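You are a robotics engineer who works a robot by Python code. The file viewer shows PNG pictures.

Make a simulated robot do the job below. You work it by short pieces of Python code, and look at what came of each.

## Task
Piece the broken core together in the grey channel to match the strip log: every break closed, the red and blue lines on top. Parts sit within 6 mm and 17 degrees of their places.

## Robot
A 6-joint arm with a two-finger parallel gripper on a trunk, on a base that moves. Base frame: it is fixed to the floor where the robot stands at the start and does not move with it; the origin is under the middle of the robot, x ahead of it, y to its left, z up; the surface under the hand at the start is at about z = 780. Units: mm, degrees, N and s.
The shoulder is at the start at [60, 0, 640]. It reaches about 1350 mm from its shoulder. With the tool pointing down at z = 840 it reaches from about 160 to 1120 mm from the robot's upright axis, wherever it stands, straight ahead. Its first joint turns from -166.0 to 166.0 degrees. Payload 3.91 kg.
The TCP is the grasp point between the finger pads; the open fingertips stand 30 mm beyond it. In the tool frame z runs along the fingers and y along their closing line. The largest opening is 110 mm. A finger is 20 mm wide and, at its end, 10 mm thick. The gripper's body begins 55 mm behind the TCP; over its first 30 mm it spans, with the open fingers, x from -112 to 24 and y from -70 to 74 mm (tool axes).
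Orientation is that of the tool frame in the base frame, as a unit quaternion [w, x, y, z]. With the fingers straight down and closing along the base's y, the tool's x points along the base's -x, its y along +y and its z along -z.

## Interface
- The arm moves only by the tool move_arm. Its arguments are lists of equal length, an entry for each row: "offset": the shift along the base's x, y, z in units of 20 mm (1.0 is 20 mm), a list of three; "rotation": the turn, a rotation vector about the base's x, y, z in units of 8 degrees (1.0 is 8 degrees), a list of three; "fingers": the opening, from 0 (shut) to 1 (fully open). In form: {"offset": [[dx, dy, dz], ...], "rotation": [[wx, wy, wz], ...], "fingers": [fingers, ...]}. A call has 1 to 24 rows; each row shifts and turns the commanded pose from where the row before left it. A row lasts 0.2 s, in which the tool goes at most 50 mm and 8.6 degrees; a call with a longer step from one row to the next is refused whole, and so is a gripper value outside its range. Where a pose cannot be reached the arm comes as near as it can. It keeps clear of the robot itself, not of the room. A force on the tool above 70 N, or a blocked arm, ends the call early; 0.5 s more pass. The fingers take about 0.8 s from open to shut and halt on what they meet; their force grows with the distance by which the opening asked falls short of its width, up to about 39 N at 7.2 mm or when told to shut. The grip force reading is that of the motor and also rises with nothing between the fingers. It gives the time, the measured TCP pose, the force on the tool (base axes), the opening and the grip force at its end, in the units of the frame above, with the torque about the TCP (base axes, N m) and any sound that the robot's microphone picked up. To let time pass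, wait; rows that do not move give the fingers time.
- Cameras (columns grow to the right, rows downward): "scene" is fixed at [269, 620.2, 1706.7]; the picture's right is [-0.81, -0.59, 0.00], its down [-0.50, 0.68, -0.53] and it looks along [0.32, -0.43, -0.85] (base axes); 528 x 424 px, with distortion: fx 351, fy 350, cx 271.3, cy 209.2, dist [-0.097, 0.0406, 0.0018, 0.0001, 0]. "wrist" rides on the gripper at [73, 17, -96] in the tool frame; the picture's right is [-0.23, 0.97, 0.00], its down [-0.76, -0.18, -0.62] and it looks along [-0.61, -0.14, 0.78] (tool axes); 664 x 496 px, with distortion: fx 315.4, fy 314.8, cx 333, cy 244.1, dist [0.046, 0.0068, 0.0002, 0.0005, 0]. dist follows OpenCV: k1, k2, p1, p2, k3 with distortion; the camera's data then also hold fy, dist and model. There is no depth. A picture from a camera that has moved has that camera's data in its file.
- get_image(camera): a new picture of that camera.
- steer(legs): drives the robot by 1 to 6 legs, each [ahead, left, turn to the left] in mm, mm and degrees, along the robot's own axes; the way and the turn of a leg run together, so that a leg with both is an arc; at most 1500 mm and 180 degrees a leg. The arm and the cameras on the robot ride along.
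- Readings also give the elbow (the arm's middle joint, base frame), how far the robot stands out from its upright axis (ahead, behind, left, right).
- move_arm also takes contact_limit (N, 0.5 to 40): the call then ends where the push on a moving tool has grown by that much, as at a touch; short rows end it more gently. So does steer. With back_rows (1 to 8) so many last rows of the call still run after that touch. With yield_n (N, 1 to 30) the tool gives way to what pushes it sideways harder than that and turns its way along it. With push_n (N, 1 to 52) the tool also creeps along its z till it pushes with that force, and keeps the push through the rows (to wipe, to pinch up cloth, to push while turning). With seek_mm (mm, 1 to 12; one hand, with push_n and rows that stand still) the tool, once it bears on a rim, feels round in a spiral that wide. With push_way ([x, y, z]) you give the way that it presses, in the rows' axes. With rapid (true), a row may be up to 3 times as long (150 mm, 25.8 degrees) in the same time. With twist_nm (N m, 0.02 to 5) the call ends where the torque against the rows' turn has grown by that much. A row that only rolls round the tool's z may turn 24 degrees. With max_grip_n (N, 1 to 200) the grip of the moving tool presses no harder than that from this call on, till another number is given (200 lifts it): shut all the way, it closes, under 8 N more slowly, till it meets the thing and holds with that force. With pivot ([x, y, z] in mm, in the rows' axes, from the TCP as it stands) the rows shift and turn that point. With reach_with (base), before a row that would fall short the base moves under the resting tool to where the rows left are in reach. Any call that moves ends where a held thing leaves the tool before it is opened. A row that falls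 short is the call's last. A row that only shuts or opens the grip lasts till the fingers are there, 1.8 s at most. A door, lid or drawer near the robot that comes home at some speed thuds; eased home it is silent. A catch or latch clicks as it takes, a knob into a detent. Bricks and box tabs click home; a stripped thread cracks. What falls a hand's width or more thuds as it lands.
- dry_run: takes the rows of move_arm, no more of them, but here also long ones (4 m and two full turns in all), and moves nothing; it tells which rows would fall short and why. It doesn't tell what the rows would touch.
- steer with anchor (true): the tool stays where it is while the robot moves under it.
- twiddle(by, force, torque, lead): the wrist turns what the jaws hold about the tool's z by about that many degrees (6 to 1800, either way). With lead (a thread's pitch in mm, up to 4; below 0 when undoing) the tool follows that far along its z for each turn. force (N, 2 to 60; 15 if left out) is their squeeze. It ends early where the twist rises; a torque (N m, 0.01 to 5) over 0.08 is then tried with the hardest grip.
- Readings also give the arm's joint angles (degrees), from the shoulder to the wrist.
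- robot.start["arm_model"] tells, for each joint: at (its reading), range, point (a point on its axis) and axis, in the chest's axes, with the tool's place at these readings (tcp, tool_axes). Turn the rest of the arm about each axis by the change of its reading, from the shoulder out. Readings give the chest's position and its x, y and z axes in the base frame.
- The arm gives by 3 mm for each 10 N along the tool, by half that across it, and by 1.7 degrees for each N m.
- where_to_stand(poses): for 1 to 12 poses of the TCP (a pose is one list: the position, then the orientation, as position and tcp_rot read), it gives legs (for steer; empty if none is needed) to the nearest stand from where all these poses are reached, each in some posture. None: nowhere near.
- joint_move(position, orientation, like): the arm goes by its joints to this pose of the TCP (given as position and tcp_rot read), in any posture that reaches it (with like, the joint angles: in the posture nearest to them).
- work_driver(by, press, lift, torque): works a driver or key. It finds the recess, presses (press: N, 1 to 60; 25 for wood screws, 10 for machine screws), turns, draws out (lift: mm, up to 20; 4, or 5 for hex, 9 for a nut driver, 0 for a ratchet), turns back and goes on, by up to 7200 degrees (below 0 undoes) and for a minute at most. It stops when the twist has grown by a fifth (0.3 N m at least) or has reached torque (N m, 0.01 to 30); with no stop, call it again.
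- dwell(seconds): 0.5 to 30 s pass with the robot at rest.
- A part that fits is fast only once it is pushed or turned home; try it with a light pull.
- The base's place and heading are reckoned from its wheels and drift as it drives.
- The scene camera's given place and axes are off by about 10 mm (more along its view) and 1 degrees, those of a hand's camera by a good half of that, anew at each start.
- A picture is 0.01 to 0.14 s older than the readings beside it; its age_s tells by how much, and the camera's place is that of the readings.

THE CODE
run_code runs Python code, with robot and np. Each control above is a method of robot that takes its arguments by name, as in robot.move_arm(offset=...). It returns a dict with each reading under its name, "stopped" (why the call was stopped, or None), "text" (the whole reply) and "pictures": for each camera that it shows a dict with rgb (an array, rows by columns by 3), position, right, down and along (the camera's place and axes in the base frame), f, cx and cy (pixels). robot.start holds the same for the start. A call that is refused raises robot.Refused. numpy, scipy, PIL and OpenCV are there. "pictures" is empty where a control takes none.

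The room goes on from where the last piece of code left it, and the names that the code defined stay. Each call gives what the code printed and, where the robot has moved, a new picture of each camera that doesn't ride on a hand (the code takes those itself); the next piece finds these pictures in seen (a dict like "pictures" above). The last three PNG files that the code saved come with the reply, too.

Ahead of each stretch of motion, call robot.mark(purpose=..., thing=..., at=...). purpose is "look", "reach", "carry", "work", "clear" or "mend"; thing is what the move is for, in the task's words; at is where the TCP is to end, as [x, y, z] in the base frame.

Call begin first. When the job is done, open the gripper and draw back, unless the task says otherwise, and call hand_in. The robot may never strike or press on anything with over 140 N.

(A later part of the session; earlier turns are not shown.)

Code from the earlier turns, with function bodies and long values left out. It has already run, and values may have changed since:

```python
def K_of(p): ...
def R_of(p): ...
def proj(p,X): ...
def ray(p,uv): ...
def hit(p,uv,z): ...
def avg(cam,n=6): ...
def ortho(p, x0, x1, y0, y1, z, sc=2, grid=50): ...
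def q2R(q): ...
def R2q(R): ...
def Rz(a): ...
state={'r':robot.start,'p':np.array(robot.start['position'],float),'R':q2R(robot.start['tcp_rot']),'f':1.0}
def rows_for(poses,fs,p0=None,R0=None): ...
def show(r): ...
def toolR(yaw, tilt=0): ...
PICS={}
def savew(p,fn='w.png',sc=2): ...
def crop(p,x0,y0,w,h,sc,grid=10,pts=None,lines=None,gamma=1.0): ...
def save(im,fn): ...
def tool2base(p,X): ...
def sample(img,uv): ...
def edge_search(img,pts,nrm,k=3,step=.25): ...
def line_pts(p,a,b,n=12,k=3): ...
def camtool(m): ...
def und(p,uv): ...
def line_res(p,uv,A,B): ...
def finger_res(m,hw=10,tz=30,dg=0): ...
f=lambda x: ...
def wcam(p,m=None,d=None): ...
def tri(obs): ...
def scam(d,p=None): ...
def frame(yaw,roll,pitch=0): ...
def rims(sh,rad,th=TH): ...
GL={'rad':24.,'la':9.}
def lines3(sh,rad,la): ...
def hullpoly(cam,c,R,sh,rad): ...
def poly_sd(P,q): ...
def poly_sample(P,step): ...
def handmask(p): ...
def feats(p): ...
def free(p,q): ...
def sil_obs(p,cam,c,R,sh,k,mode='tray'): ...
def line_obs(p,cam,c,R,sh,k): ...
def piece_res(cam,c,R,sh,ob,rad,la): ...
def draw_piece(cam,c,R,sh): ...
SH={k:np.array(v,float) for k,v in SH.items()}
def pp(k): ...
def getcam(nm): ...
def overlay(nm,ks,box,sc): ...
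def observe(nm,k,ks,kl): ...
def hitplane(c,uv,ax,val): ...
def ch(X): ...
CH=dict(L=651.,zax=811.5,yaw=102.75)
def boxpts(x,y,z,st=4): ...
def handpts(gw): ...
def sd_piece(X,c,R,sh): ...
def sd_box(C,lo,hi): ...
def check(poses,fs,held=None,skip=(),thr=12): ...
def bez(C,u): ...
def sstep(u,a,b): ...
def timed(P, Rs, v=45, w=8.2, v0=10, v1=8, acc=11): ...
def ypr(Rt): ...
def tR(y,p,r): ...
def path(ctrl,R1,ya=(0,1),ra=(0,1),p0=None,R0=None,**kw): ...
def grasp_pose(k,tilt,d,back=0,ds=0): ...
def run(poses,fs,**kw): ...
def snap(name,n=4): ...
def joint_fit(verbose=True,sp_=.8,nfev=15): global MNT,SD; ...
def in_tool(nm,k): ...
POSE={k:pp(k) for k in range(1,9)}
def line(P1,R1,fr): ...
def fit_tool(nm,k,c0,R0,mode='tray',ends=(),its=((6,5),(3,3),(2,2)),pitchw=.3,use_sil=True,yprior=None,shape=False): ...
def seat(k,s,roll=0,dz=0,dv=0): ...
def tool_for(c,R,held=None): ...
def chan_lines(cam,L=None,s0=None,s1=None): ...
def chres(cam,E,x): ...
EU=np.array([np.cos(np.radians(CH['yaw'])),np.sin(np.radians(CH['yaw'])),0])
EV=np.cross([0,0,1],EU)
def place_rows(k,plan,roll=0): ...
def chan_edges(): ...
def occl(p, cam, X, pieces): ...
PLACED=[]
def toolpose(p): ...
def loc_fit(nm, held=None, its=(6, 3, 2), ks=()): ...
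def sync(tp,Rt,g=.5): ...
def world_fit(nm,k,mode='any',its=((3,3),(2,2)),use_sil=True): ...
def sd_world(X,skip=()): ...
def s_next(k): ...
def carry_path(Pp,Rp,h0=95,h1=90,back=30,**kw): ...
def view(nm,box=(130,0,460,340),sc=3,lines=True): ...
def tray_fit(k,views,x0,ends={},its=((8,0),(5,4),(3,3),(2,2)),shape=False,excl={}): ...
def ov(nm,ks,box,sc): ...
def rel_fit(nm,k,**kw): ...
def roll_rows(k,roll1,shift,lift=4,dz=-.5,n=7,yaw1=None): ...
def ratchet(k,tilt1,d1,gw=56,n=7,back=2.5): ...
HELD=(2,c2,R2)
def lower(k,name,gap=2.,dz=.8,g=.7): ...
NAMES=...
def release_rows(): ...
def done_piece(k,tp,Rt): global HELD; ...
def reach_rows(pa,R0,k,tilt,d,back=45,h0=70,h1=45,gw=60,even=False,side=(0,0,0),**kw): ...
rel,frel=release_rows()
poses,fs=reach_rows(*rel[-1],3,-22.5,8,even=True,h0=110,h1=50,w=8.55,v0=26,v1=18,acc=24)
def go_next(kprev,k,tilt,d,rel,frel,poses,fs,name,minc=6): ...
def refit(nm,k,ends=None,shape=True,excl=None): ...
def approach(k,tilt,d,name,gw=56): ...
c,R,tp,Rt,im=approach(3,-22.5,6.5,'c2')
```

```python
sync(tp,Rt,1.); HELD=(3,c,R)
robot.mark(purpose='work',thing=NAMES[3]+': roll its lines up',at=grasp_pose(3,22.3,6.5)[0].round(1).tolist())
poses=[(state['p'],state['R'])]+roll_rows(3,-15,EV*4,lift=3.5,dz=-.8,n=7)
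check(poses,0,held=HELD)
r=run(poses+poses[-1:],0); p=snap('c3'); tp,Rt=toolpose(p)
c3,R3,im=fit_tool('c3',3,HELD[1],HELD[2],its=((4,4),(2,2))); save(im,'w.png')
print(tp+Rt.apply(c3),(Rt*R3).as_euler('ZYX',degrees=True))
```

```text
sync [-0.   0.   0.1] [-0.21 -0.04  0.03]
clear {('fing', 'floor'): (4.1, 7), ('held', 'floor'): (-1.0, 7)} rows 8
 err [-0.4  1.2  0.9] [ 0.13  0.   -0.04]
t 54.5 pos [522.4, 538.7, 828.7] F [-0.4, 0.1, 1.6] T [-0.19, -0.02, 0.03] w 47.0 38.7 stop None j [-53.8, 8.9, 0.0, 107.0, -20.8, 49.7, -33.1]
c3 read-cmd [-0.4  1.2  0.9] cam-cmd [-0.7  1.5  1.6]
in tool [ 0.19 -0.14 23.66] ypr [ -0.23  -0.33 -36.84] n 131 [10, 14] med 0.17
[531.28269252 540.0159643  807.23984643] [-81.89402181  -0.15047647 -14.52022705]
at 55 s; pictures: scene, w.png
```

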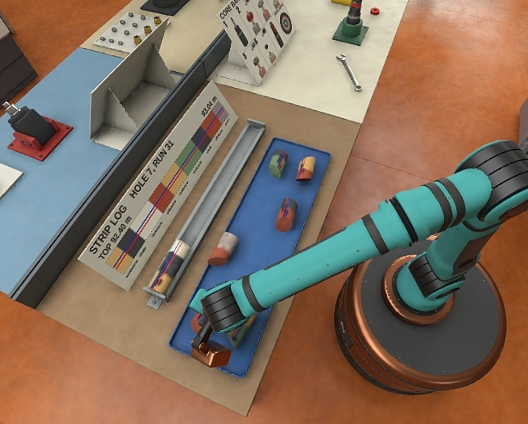

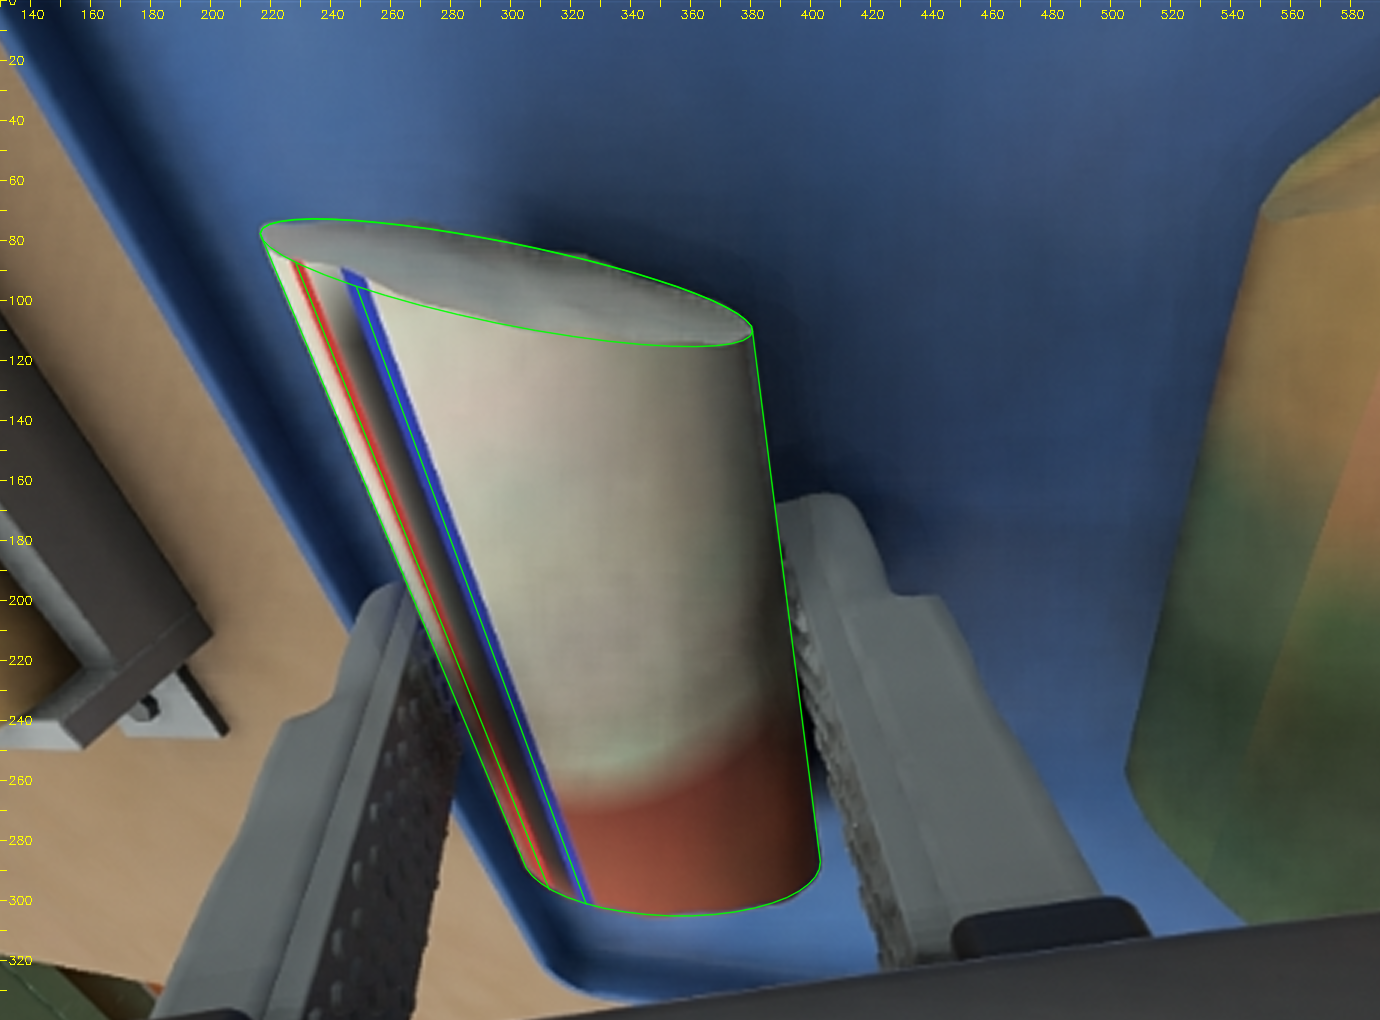

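```python
sync(tp,Rt,.5)
cc=tp+Rt.apply(c3); POSE[3]=(np.r_[cc[:2],GL['z']],frame(-81.9,-15)); HELD=None; state['f']=47/110
robot.mark(purpose='reach',thing=NAMES[3],at=grasp_pose(3,-15,7)[0].round(1).tolist())
poses,fs=ratchet(3,-15,7.3,n=6,back=1.5); check(poses,fs)
r=run(poses,fs); p=snap('c4')
c,R,tp,Rt,im=rel_fit('c4',3); save(im,'w.png')
```

```text
sync [-0.6  1.4  1.2] [ 0.13  0.   -0.04]
clear {('fing', 'floor'): (3.0, 0), ('fing', 'p3'): (1.1, 0)} rows 7
 err [ 1.8 -1.1 -0.4] [ 0.16  0.08 -0.03]
t 56.6 pos [538.9, 539.7, 828.4] F [0.0, -0.7, -0.2] T [-0.02, -0.01, 0.0] w 55.8 0.1 stop None j [-46.0, 18.5, 0.0, 92.9, 9.4, 80.3, -54.5]
c4 read-cmd [ 1.8 -1.1 -0.4] cam-cmd [-0.8  0.1  0. ]
in tool [ 0.72  0.83 22.74] ypr [ 0.46 -0.45 -0.26] n 144 [14, 14] med 0.12
 hand by piece - by reading [0.2 1.3 0. ]
at 57 s; pictures: scene, w.png
```

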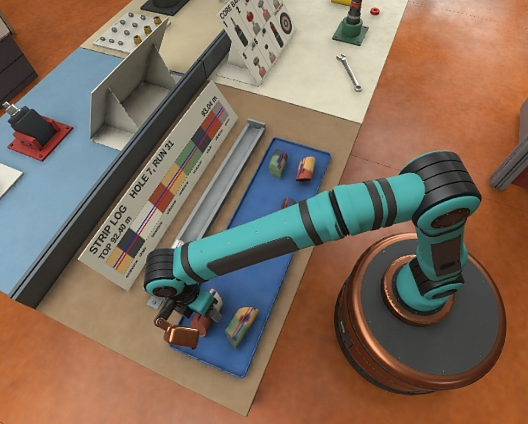

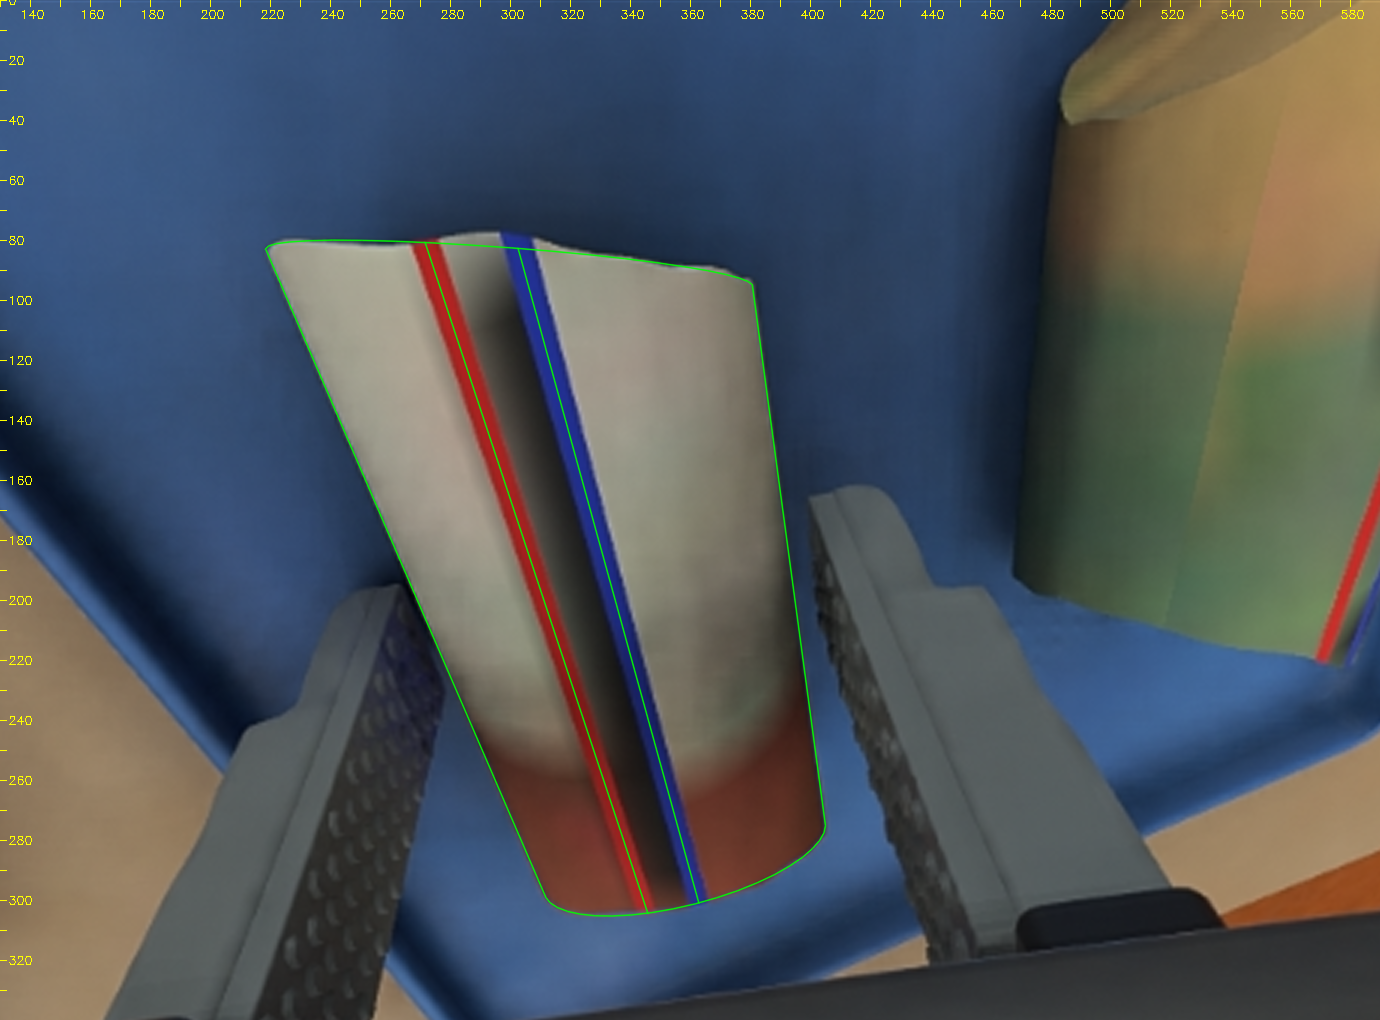

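```python
def grip(k,name,c,tp,Rt,dmin=5.5,dwant=7):
    global HELD
    sync(tp,Rt,1.)
    dz=max(0,c[2]-(30-dwant)) if 30-c[2]<dmin+.5 else (min(0,c[2]-(30-dwant)) if 30-c[2]>dwant+1.5 else 0); dy=c[1] if abs(c[1])>1 else 0
    Pg=state['p']+state['R'].apply([0,dy,dz]); n=3 if (dz or dy) else 0
    run([(Pg,state['R'])]*(n+1),[state['f']]*n+[0]); snap(name)
    c,R,tp,Rt,im=rel_fit(name,k); save(im,'g.png'); HELD=(k,c,R); sync(tp,Rt,.5)
    return 30-c[2]>=dmin and 46<state['r']['grip_width']<48
def flip_path(Pp,Rp,h0=110,h1=85,back=30,side=(0,0,0)):
    u=np.linspace(0,1,301); a=ypr(state['R']); b=ypr(Rp)
    P=bez([state['p'],state['p']+[0,0,h0],Pp-EU*back+[0,0,h1]+side,Pp],sstep(u,0,1)); Rs=tR(*[a[i]+(b[i]-a[i])*u for i in range(3)])
    return timed(P,Rs,w=8.55,v0=12,v1=14,acc=24)
def carry(k,name,poses,roll=0):
    b=check(poses,0,held=HELD,thr=20); m=min([v[0] for k_,v in b.items() if 'floor' not in k_ and v[1]>0]+[99])
    if m<5 or len(poses)>24: print('not run'); return None
    robot.mark(purpose='carry',thing=NAMES[k],at=tool_for(*seat(k,s_next(k),roll=roll))[0].round(1).tolist())
    r=run(poses,0); snap(name)
    if r['stopped']: savew(PICS[name]); return None
    out=loc_fit(name,HELD,its=(8,3,2))
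    save(np.hstack([view(name,(190,0,240,340),3),view(name,(190,0,240,340),3,lines=False)]),'w.png'); return out
ok=grip(3,'c5',c,tp,Rt); print(ok)
if ok:
    Pp,Rp=tool_for(*seat(3,s_next(3)-8,dz=22)); poses,us=flip_path(Pp,Rp,h0=130,h1=100)
    out=carry(3,'c6',poses)
```

```text
sync [ 0.7  0.8 -0.2] [ 0.16  0.08 -0.03]
 err [ 1.1 -1.8 -0.3] [-0.01  0.01 -0.07]
t 57.6 pos [538.9, 539.8, 828.3] F [0.1, -1.1, 2.5] T [0.03, 0.03, 0.0] w 46.8 38.6 stop None j [-46.0, 18.6, 0.0, 92.9, 9.3, 80.3, -54.5]
c5 read-cmd [ 1.1 -1.8 -0.3] cam-cmd [-1.6 -0.4  0.1]
in tool [ 0.56 -0.09 22.53] ypr [ 0.55 -0.44  0.31] n 117 [14, 14] med 0.14
 hand by piece - by reading [-0.6  0.8  0.1]
 sync [-0.9 -0.3  0. ] [-0.01  0.01 -0.07]
True
clear {('fing', 'floor'): (9.4, 0), ('held', 'floor'): (1.4, 0), ('held', 'p2'): (14.0, 21), ('held', 'chan'): (11.9, 21)} rows 22
 err [ 1.8 -1.1 -0.8] [-0.44  0.31 -0.1 ]
t 62.5 pos [725.0, 378.8, 853.7] F [0.1, 0.0, -4.1] T [0.0, -0.01, 0.01] w 46.8 38.9 stop None j [-29.9, 17.9, 0.0, 90.3, -0.8, 71.8, 107.7]
c6 read-cmd [ 1.8 -1.1 -0.8] cam-cmd [-0.6 -1.6 -0.1]
c6 d [ 0.14  0.03 -0.84  0.02  0.01  0.51] med 0.1 {'no': 19, 'ni': 12, 'fi': 17, 'fo': 19}
 held s,v,z [442.36  -0.27 830.71] ypr [0.41 0.34 0.41]
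at 62 s; pictures: scene, g.png, w.png
```

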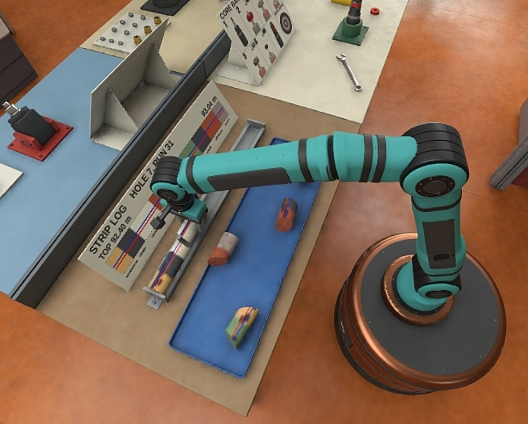

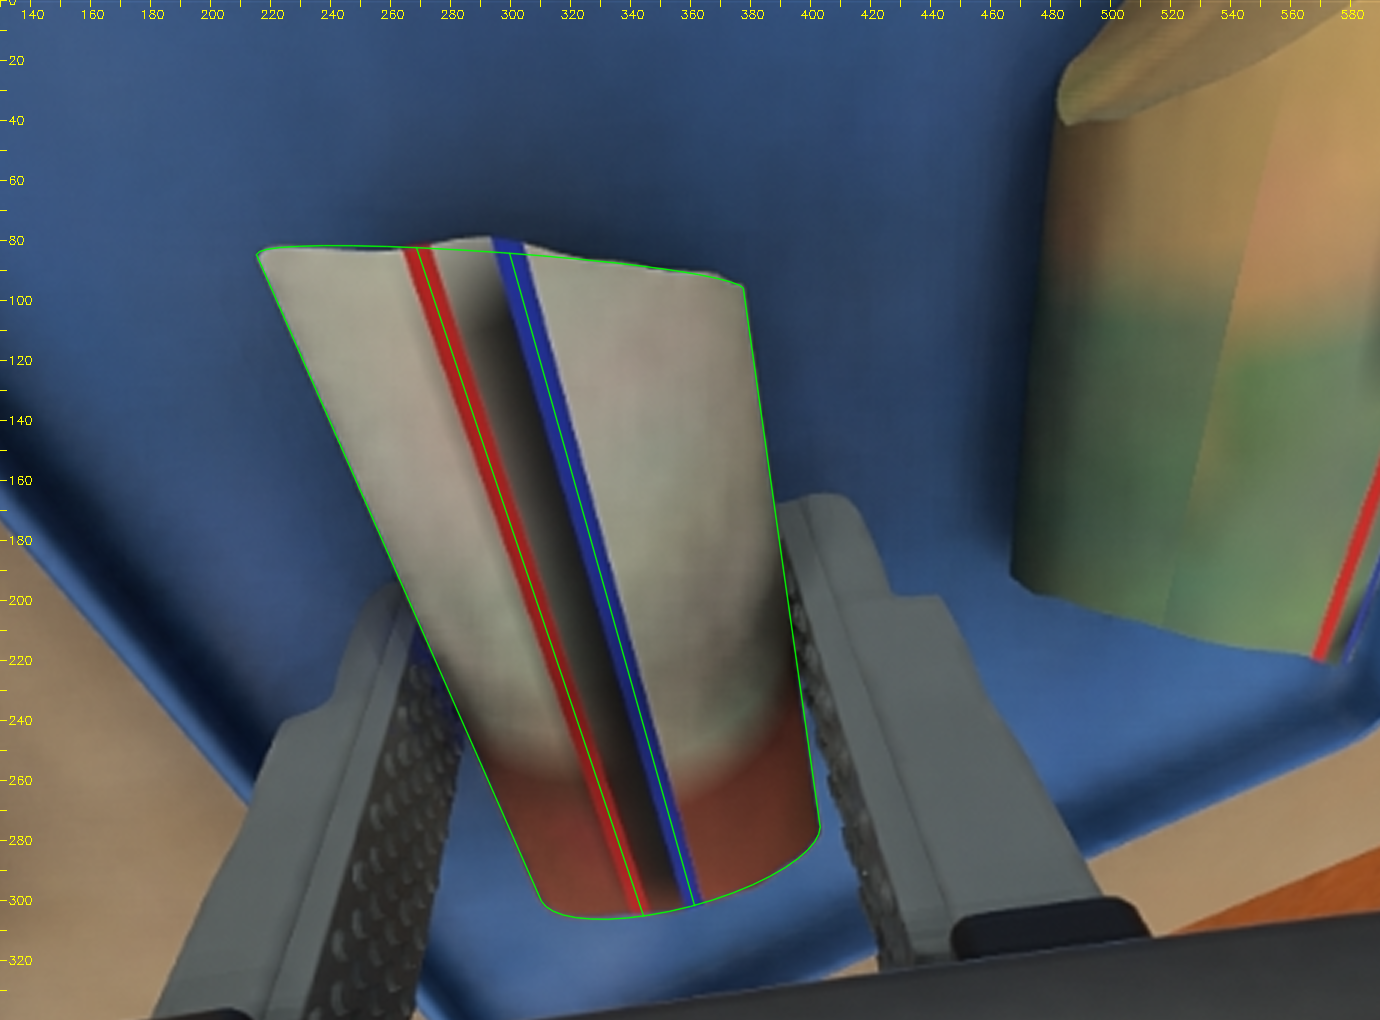

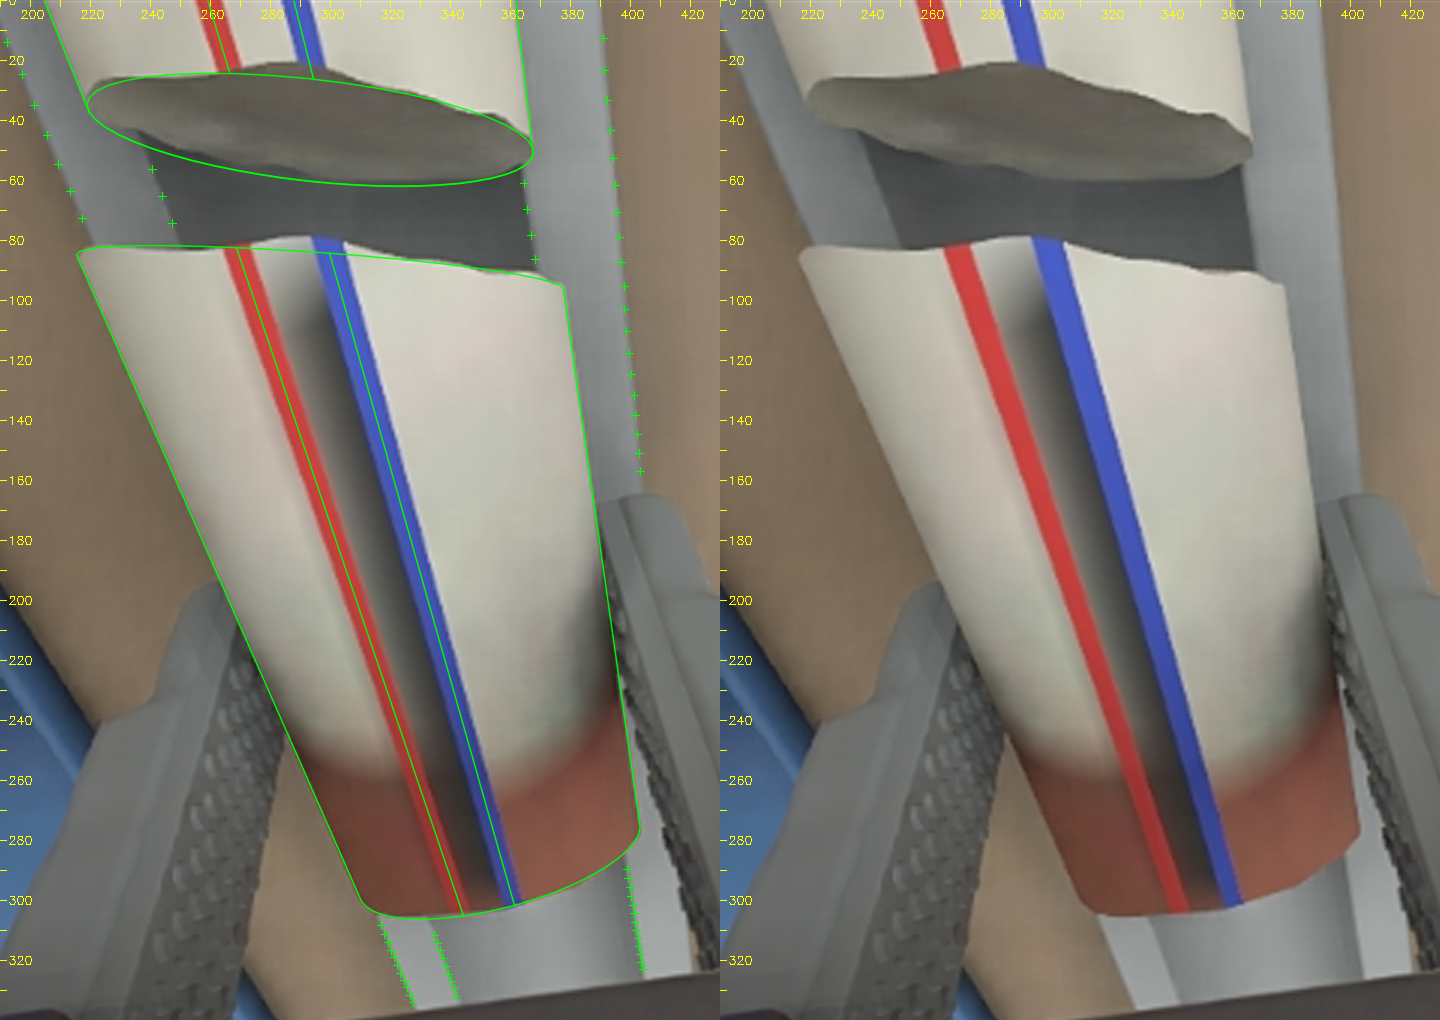

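```python
tp,Rt=out
tp,Rt=lower(3,'c7',gap=1.0,dz=.8)
```

```text
sync [ 0.8 -1.3 -1.3] [-0.42  0.32  0.41]
clear {('held', 'chan'): (0.9, 5), ('held', 'p2'): (0.7, 5), ('fing', 'chan'): (2.2, 5), ('held', 'floor'): (3.7, 5)} rows 6
 err [-0.2  2.6  1.9] [-0.07 -0.14 -0.26]
t 64.1 pos [721.4, 389.3, 835.2] F [-0.2, -0.6, -2.9] T [0.0, 0.02, -0.02] w 46.8 38.9 stop None j [-30.6, 18.5, 0.0, 91.6, -0.6, 69.5, 108.8]
c7 read-cmd [-0.2  2.6  1.9] cam-cmd [-0.4  0.7  2. ]
c7 d [-0.44 -0.09 -1.1  -0.06  0.01  0.05] med 0.16 {'no': 41, 'ni': 8, 'fi': 12, 'fo': 17}
 held s,v,z [452.56   0.33 811.65] ypr [-0.22  0.15 -0.1 ]
 shut at s 452.0
at 64 s; pictures: scene, w.png
```

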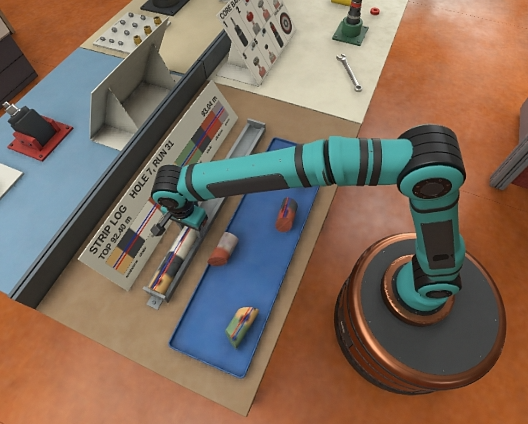

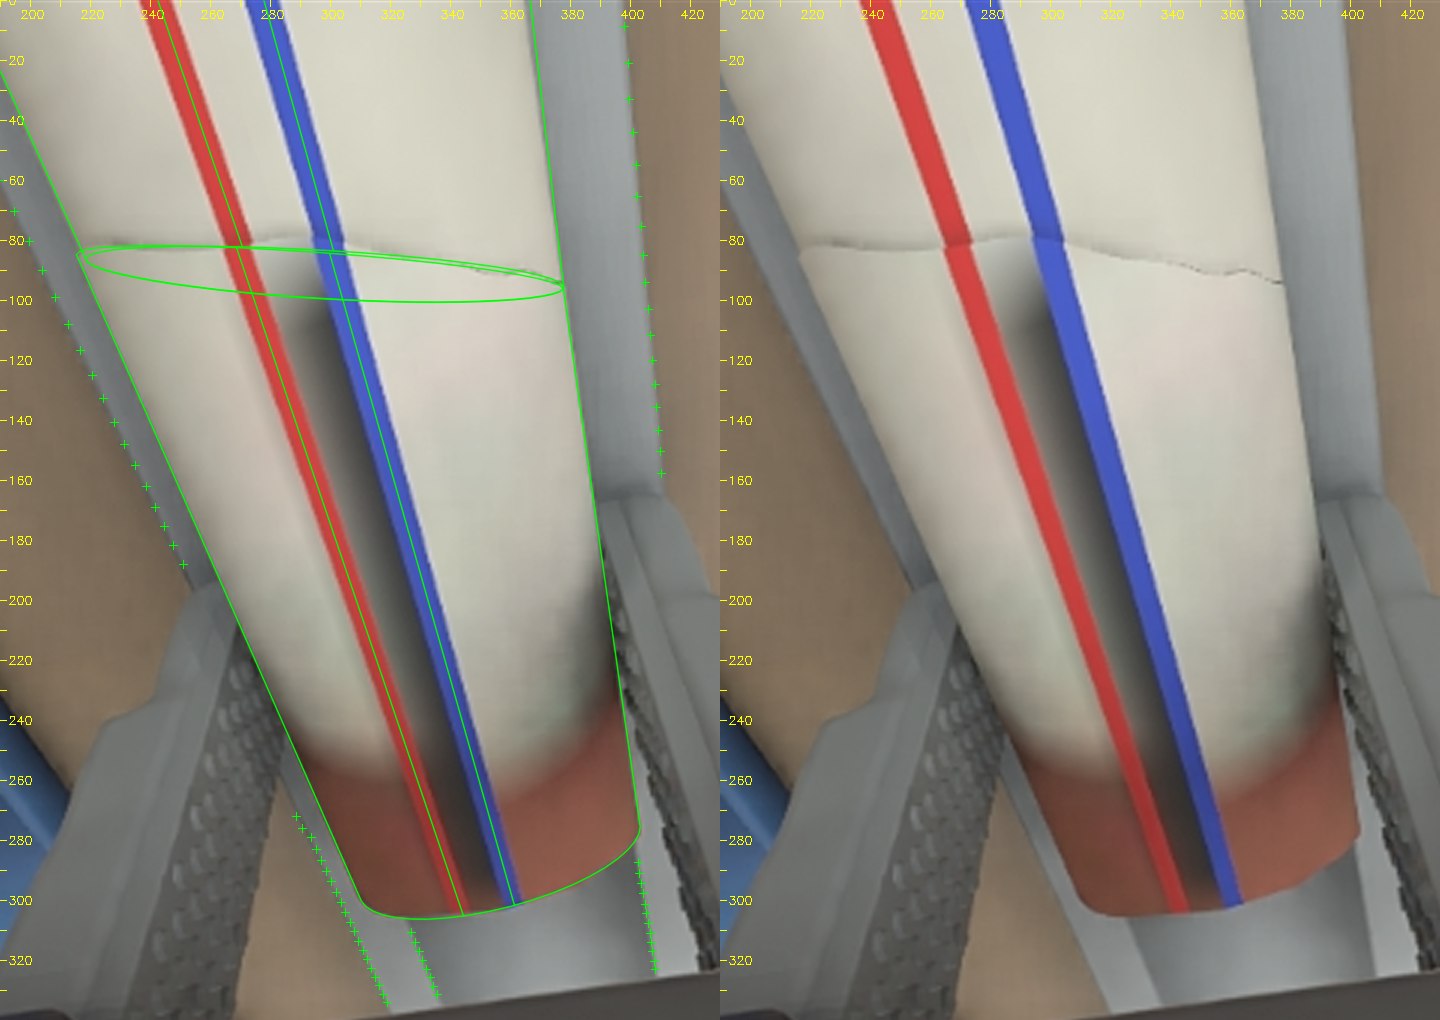

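```python
def settle(tp,Rt,ds,dz=-.3):
    sync(tp,Rt,1.); c=ch(tp+Rt.apply(HELD[1]))[0]
    P1=tp+EU*ds-EV*c[1]+[0,0,CH['zax']+dz-c[2]]; rows=[(P1,Rt)]*3; state0=(state['p'],state['R'])
    r=run(rows,0); return P1,Rt
P1,R1_=settle(tp,Rt,-.4)
done_piece(3,P1,R1_)
rel,frel=release_rows()
poses,fs=reach_rows(*rel[-1],4,27,6.3,h0=95,h1=60,v0=18,v1=8,v=45,acc=11)
print(robot.dry_run(**rows_for(poses,fs,*rel[-1]))['text'])
state['from']=poses[-1]+(.55,); check([grasp_pose(4,27,6.3,back=b) for b in(30,20,10,0)],56/110); del state['from']
if go_next(3,4,27,6.3,rel,frel,poses,fs,'d1'):
    loc_fit('d1r'); c,R,im=world_fit('d1r',3)
    save(ov('d1',[4,6],(0,0,664,400),2),'w.png'); save(view('d1r',lines=False),'w2.png')
```

```text
sync [-0.7  1.5  0.9] [-0.12 -0.13 -0.22]
 err [ 1.  -0.2  1.7] [ 0.27  0.26 -0.05]
t 65.0 pos [722.3, 387.8, 833.9] F [-1.9, -0.9, 0.6] T [0.01, 0.15, 0.06] w 46.8 38.8 stop None j [-30.5, 18.6, 0.0, 91.5, -0.4, 69.5, 108.5]
every row is in reach
clear {('fing', 'p4'): (4.2, 3), ('fing', 'floor'): (0.7, 3)} rows 4
clear {('fing', 'p3'): (8.3, 0), ('fing', 'p6'): (16.9, 10)} rows 12
 err [ 1.8  0.4 -1.9] [ 0.31 -0.06 -0.04]
t 67.3 pos [722.9, 388.5, 848.3] F [0.5, -0.7, 0.5] T [0.0, 0.01, -0.02] w 55.9 0.0 stop None j [-30.5, 18.2, 0.0, 90.4, -0.5, 70.8, 108.5]
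d1r read-cmd [ 1.8  0.4 -1.9] cam-cmd [ 1.6 -0.2 -1.5]
 err [-0.4  0.2  1.1] [ 0.3   0.15 -0.23]
t 70.8 pos [601.9, 27.5, 869.2] F [-0.1, 0.2, -1.4] T [-0.01, -0.04, 0.0] w 59.9 0.1 stop None j [-5.6, 5.8, 0.0, 107.2, -7.2, 93.0, 74.7]
d1 read-cmd [-0.4  0.2  1.1] cam-cmd [-2.  -0.6  1.2]
d1r d [-0.05 -0.01 -0.47 -0.02  0.02  0.14] med 0.14 {'no': 52, 'ni': 16, 'fi': 20, 'fo': 39}
in tool [ 0.66 -1.79 38.18] ypr [ 0.67 -0.41  0.27] n 142 [14, 14] med 0.13
 piece 3 s,v,z [452.22   0.02 809.85] ypr [ 0.   -0.09 -0.24]
at 71 s; pictures: scene, w.png, w2.png
```

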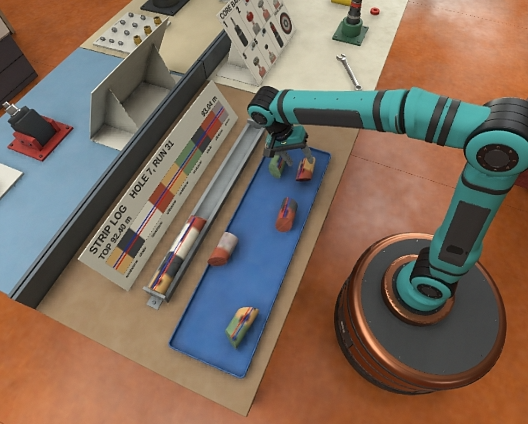

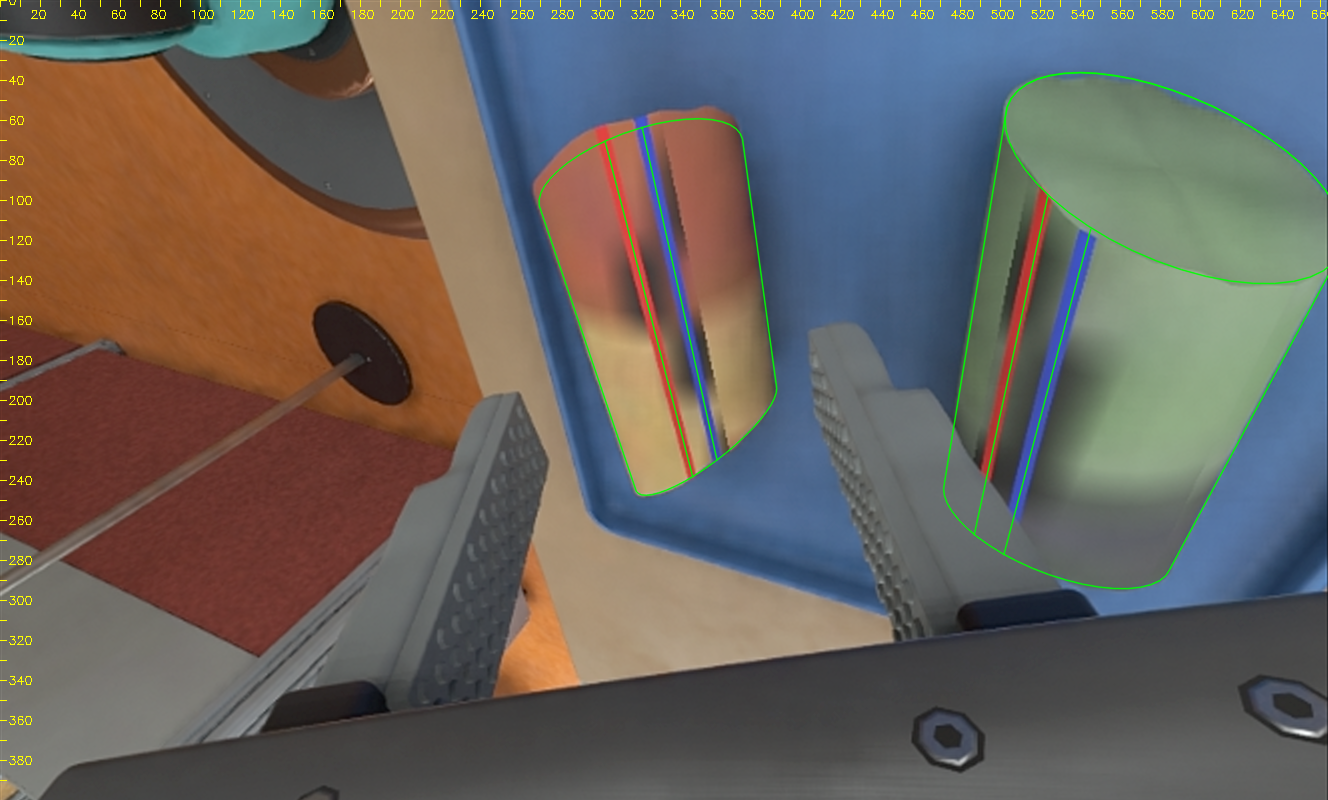

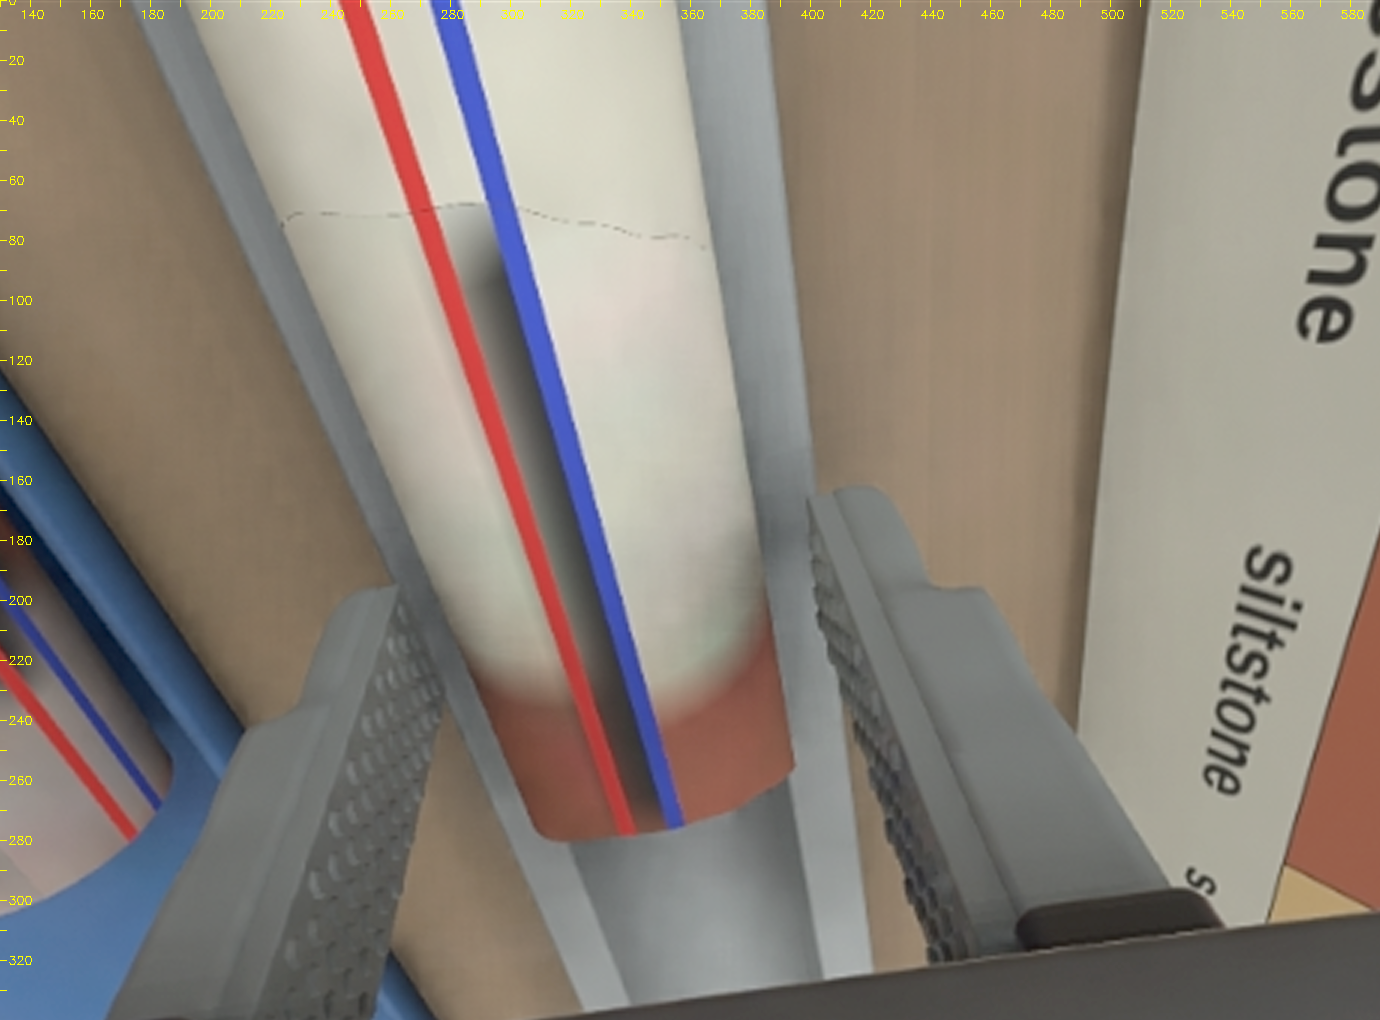

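```python
POSE[3]=seat(3,452.2)
SH[4][0]+=1.3
tp,Rt=refit('d1',4,ends=[(0,0,(300.3,62.5)),(1,0,(319.5,58.5)),(0,1,(346,238.5)),(1,1,(358.5,230.5))]); print(SH[4])
save(ov('d1',[4],(200,20,240,260),4),'w2.png')
sync(tp,Rt,.7)
c,R,tp,Rt,im=approach(4,27,5,'d2',gw=55); save(im,'w.png')
```

```text
4 [572.71  16.3  112.12  30.1 ] dshape [-0.009  0.023 -0.006  0.004  0.002] dcam [ 0.  -0.  -0.2] s,v [123.1 228.4]
[37.10516489 -0.04747845  0.55883237 -0.50300624  0.2427578 ]
 sync [-1.2 -0.2  1. ] [ 0.3   0.15 -0.23]
clear {('fing', 'p4'): (3.6, 3), ('fing', 'floor'): (2.1, 4)} rows 5
 err [ 1.2 -1.2 -1.1] [-0.18  0.04 -0.12]
t 72.2 pos [584.4, 19.4, 828.0] F [0.0, -0.2, 0.7] T [0.01, -0.02, 0.01] w 54.9 0.2 stop None j [-5.1, 5.6, 0.0, 112.0, -7.7, 88.3, 75.2]
d2 read-cmd [ 1.2 -1.2 -1.1] cam-cmd [ 0.5 -2.2 -1. ]
in tool [ 1.12 -1.15 24.64] ypr [ 0.18 -0.12  3.08] n 132 [14, 14] med 0.1
 hand by piece - by reading [0.4 1.  0.2]
at 72 s; pictures: scene, w2.png, w.png
```

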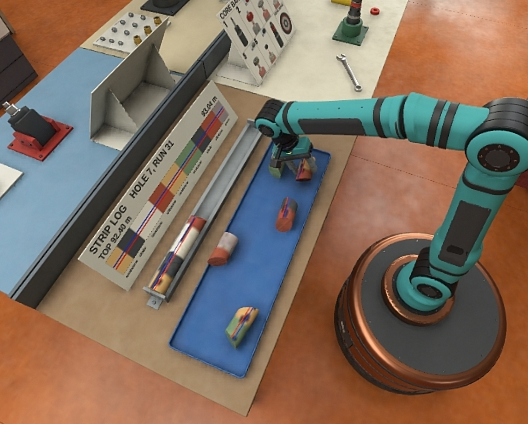

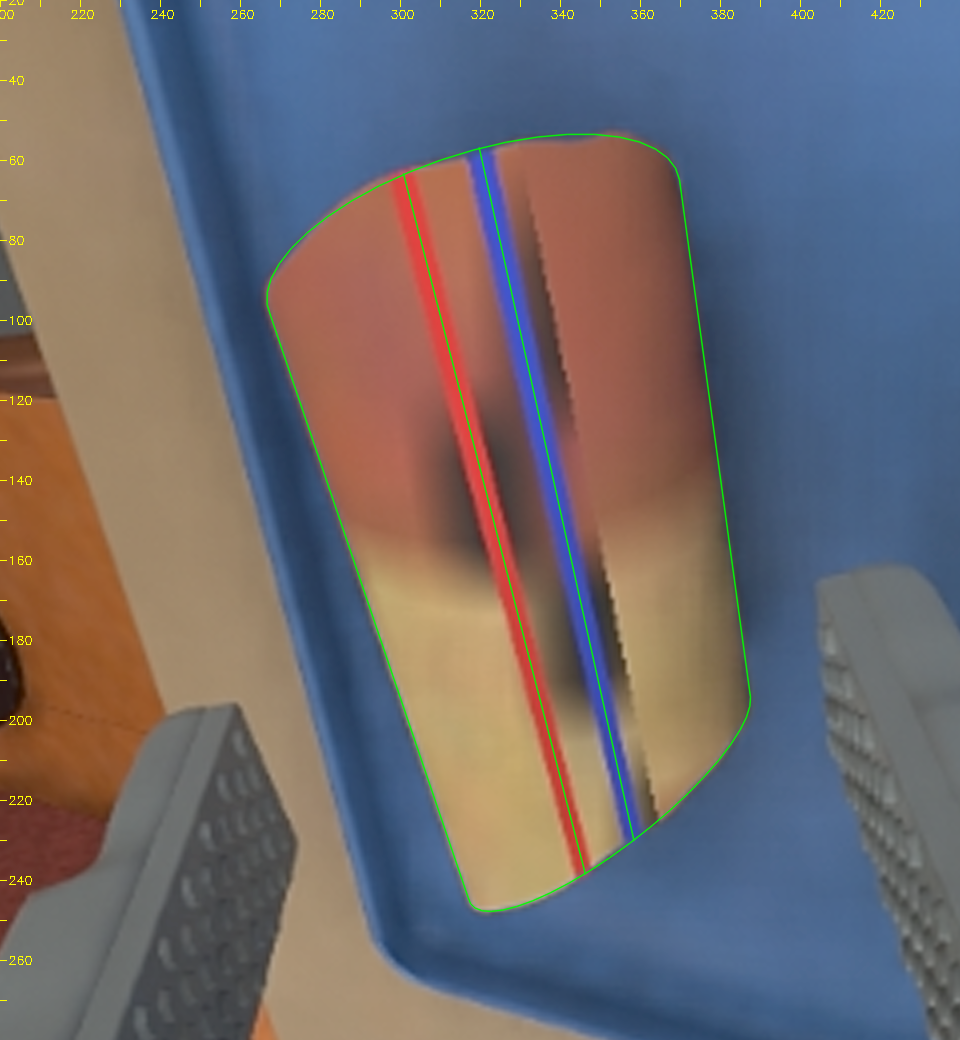

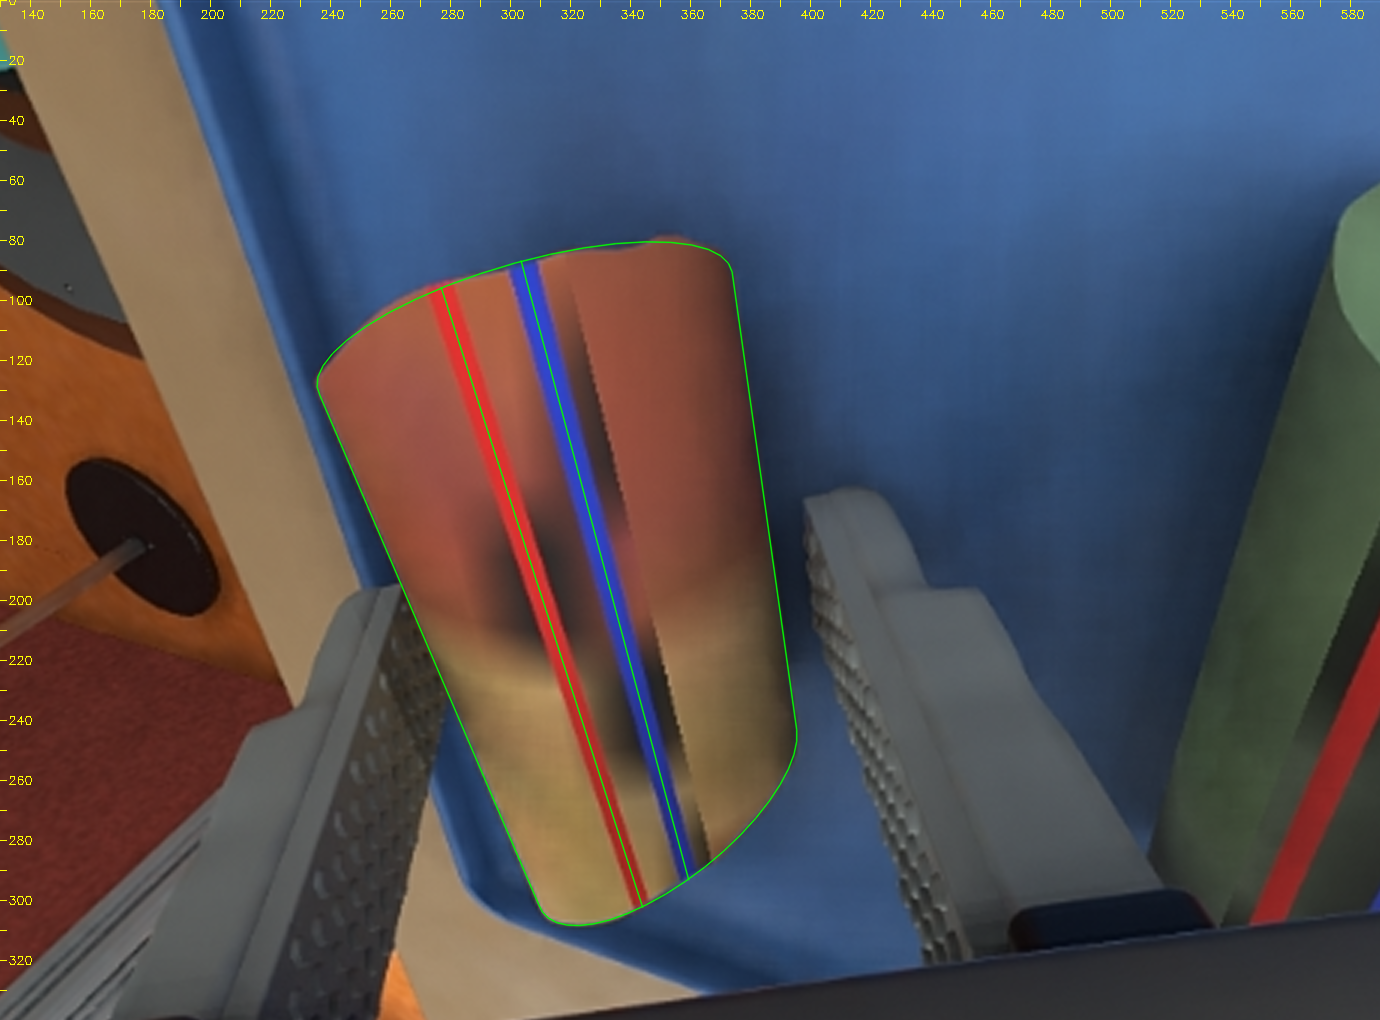

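```python
ok=grip(4,'d3',c,tp,Rt,dmin=5.6,dwant=6.7); print(ok)
if ok:
    Pp,Rp=tool_for(*seat(4,s_next(4)-7,dz=22)); poses,us=carry_path(Pp,Rp,h0=125,h1=80,back=40,v0=4,v1=6,v=34,acc=7)
    out=carry(4,'d4',poses)
```

```text
sync [ 1.2 -0.7 -0.9] [-0.18  0.04 -0.12]
 err [-0.3 -1.1  1.3] [0. 0. 0.]
t 73.6 pos [582.7, 18.2, 828.9] F [0.0, 0.5, 3.3] T [-0.01, 0.0, -0.01] w 46.9 38.9 stop None j [-5.1, 5.5, 0.0, 112.1, -7.7, 88.2, 75.2]
d3 read-cmd [-0.3 -1.1  1.3] cam-cmd [-0.4 -0.7  0.7]
in tool [ 0.88 -0.19 23.78] ypr [-0.06 -0.23  3.08] n 106 [14, 14] med 0.12
 hand by piece - by reading [ 0.6  1.3 -0.6]
 sync [0.3 0.4 0.3] [0. 0. 0.]
True
clear {('fing', 'floor'): (5.0, 0), ('body', 'p6'): (15.2, 0), ('held', 'floor'): (2.1, 0), ('held', 'chan'): (12.2, 14), ('held', 'p3'): (16.5, 14)} rows 15
 err [ 0.4 -1.3 -2.4] [-0.05  0.08  0.12]
t 77.5 pos [740.9, 298.8, 853.4] F [-0.2, -1.4, -3.7] T [0.02, -0.02, -0.03] w 46.9 39.3 stop None j [-24.0, 15.0, 0.0, 94.4, -0.9, 67.5, 101.2]
d4 read-cmd [ 0.4 -1.3 -2.4] cam-cmd [-0.  -1.  -0.2]
d4 d [ 0.66  0.13 -1.28 -0.   -0.    0.08] med 0.1 {'no': 22, 'ni': 8, 'fi': 20, 'fo': 22}
 held s,v,z [361.48  -0.55 829.45] ypr [0.19 0.04 0.09]
at 78 s; pictures: scene, g.png, w.png
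```

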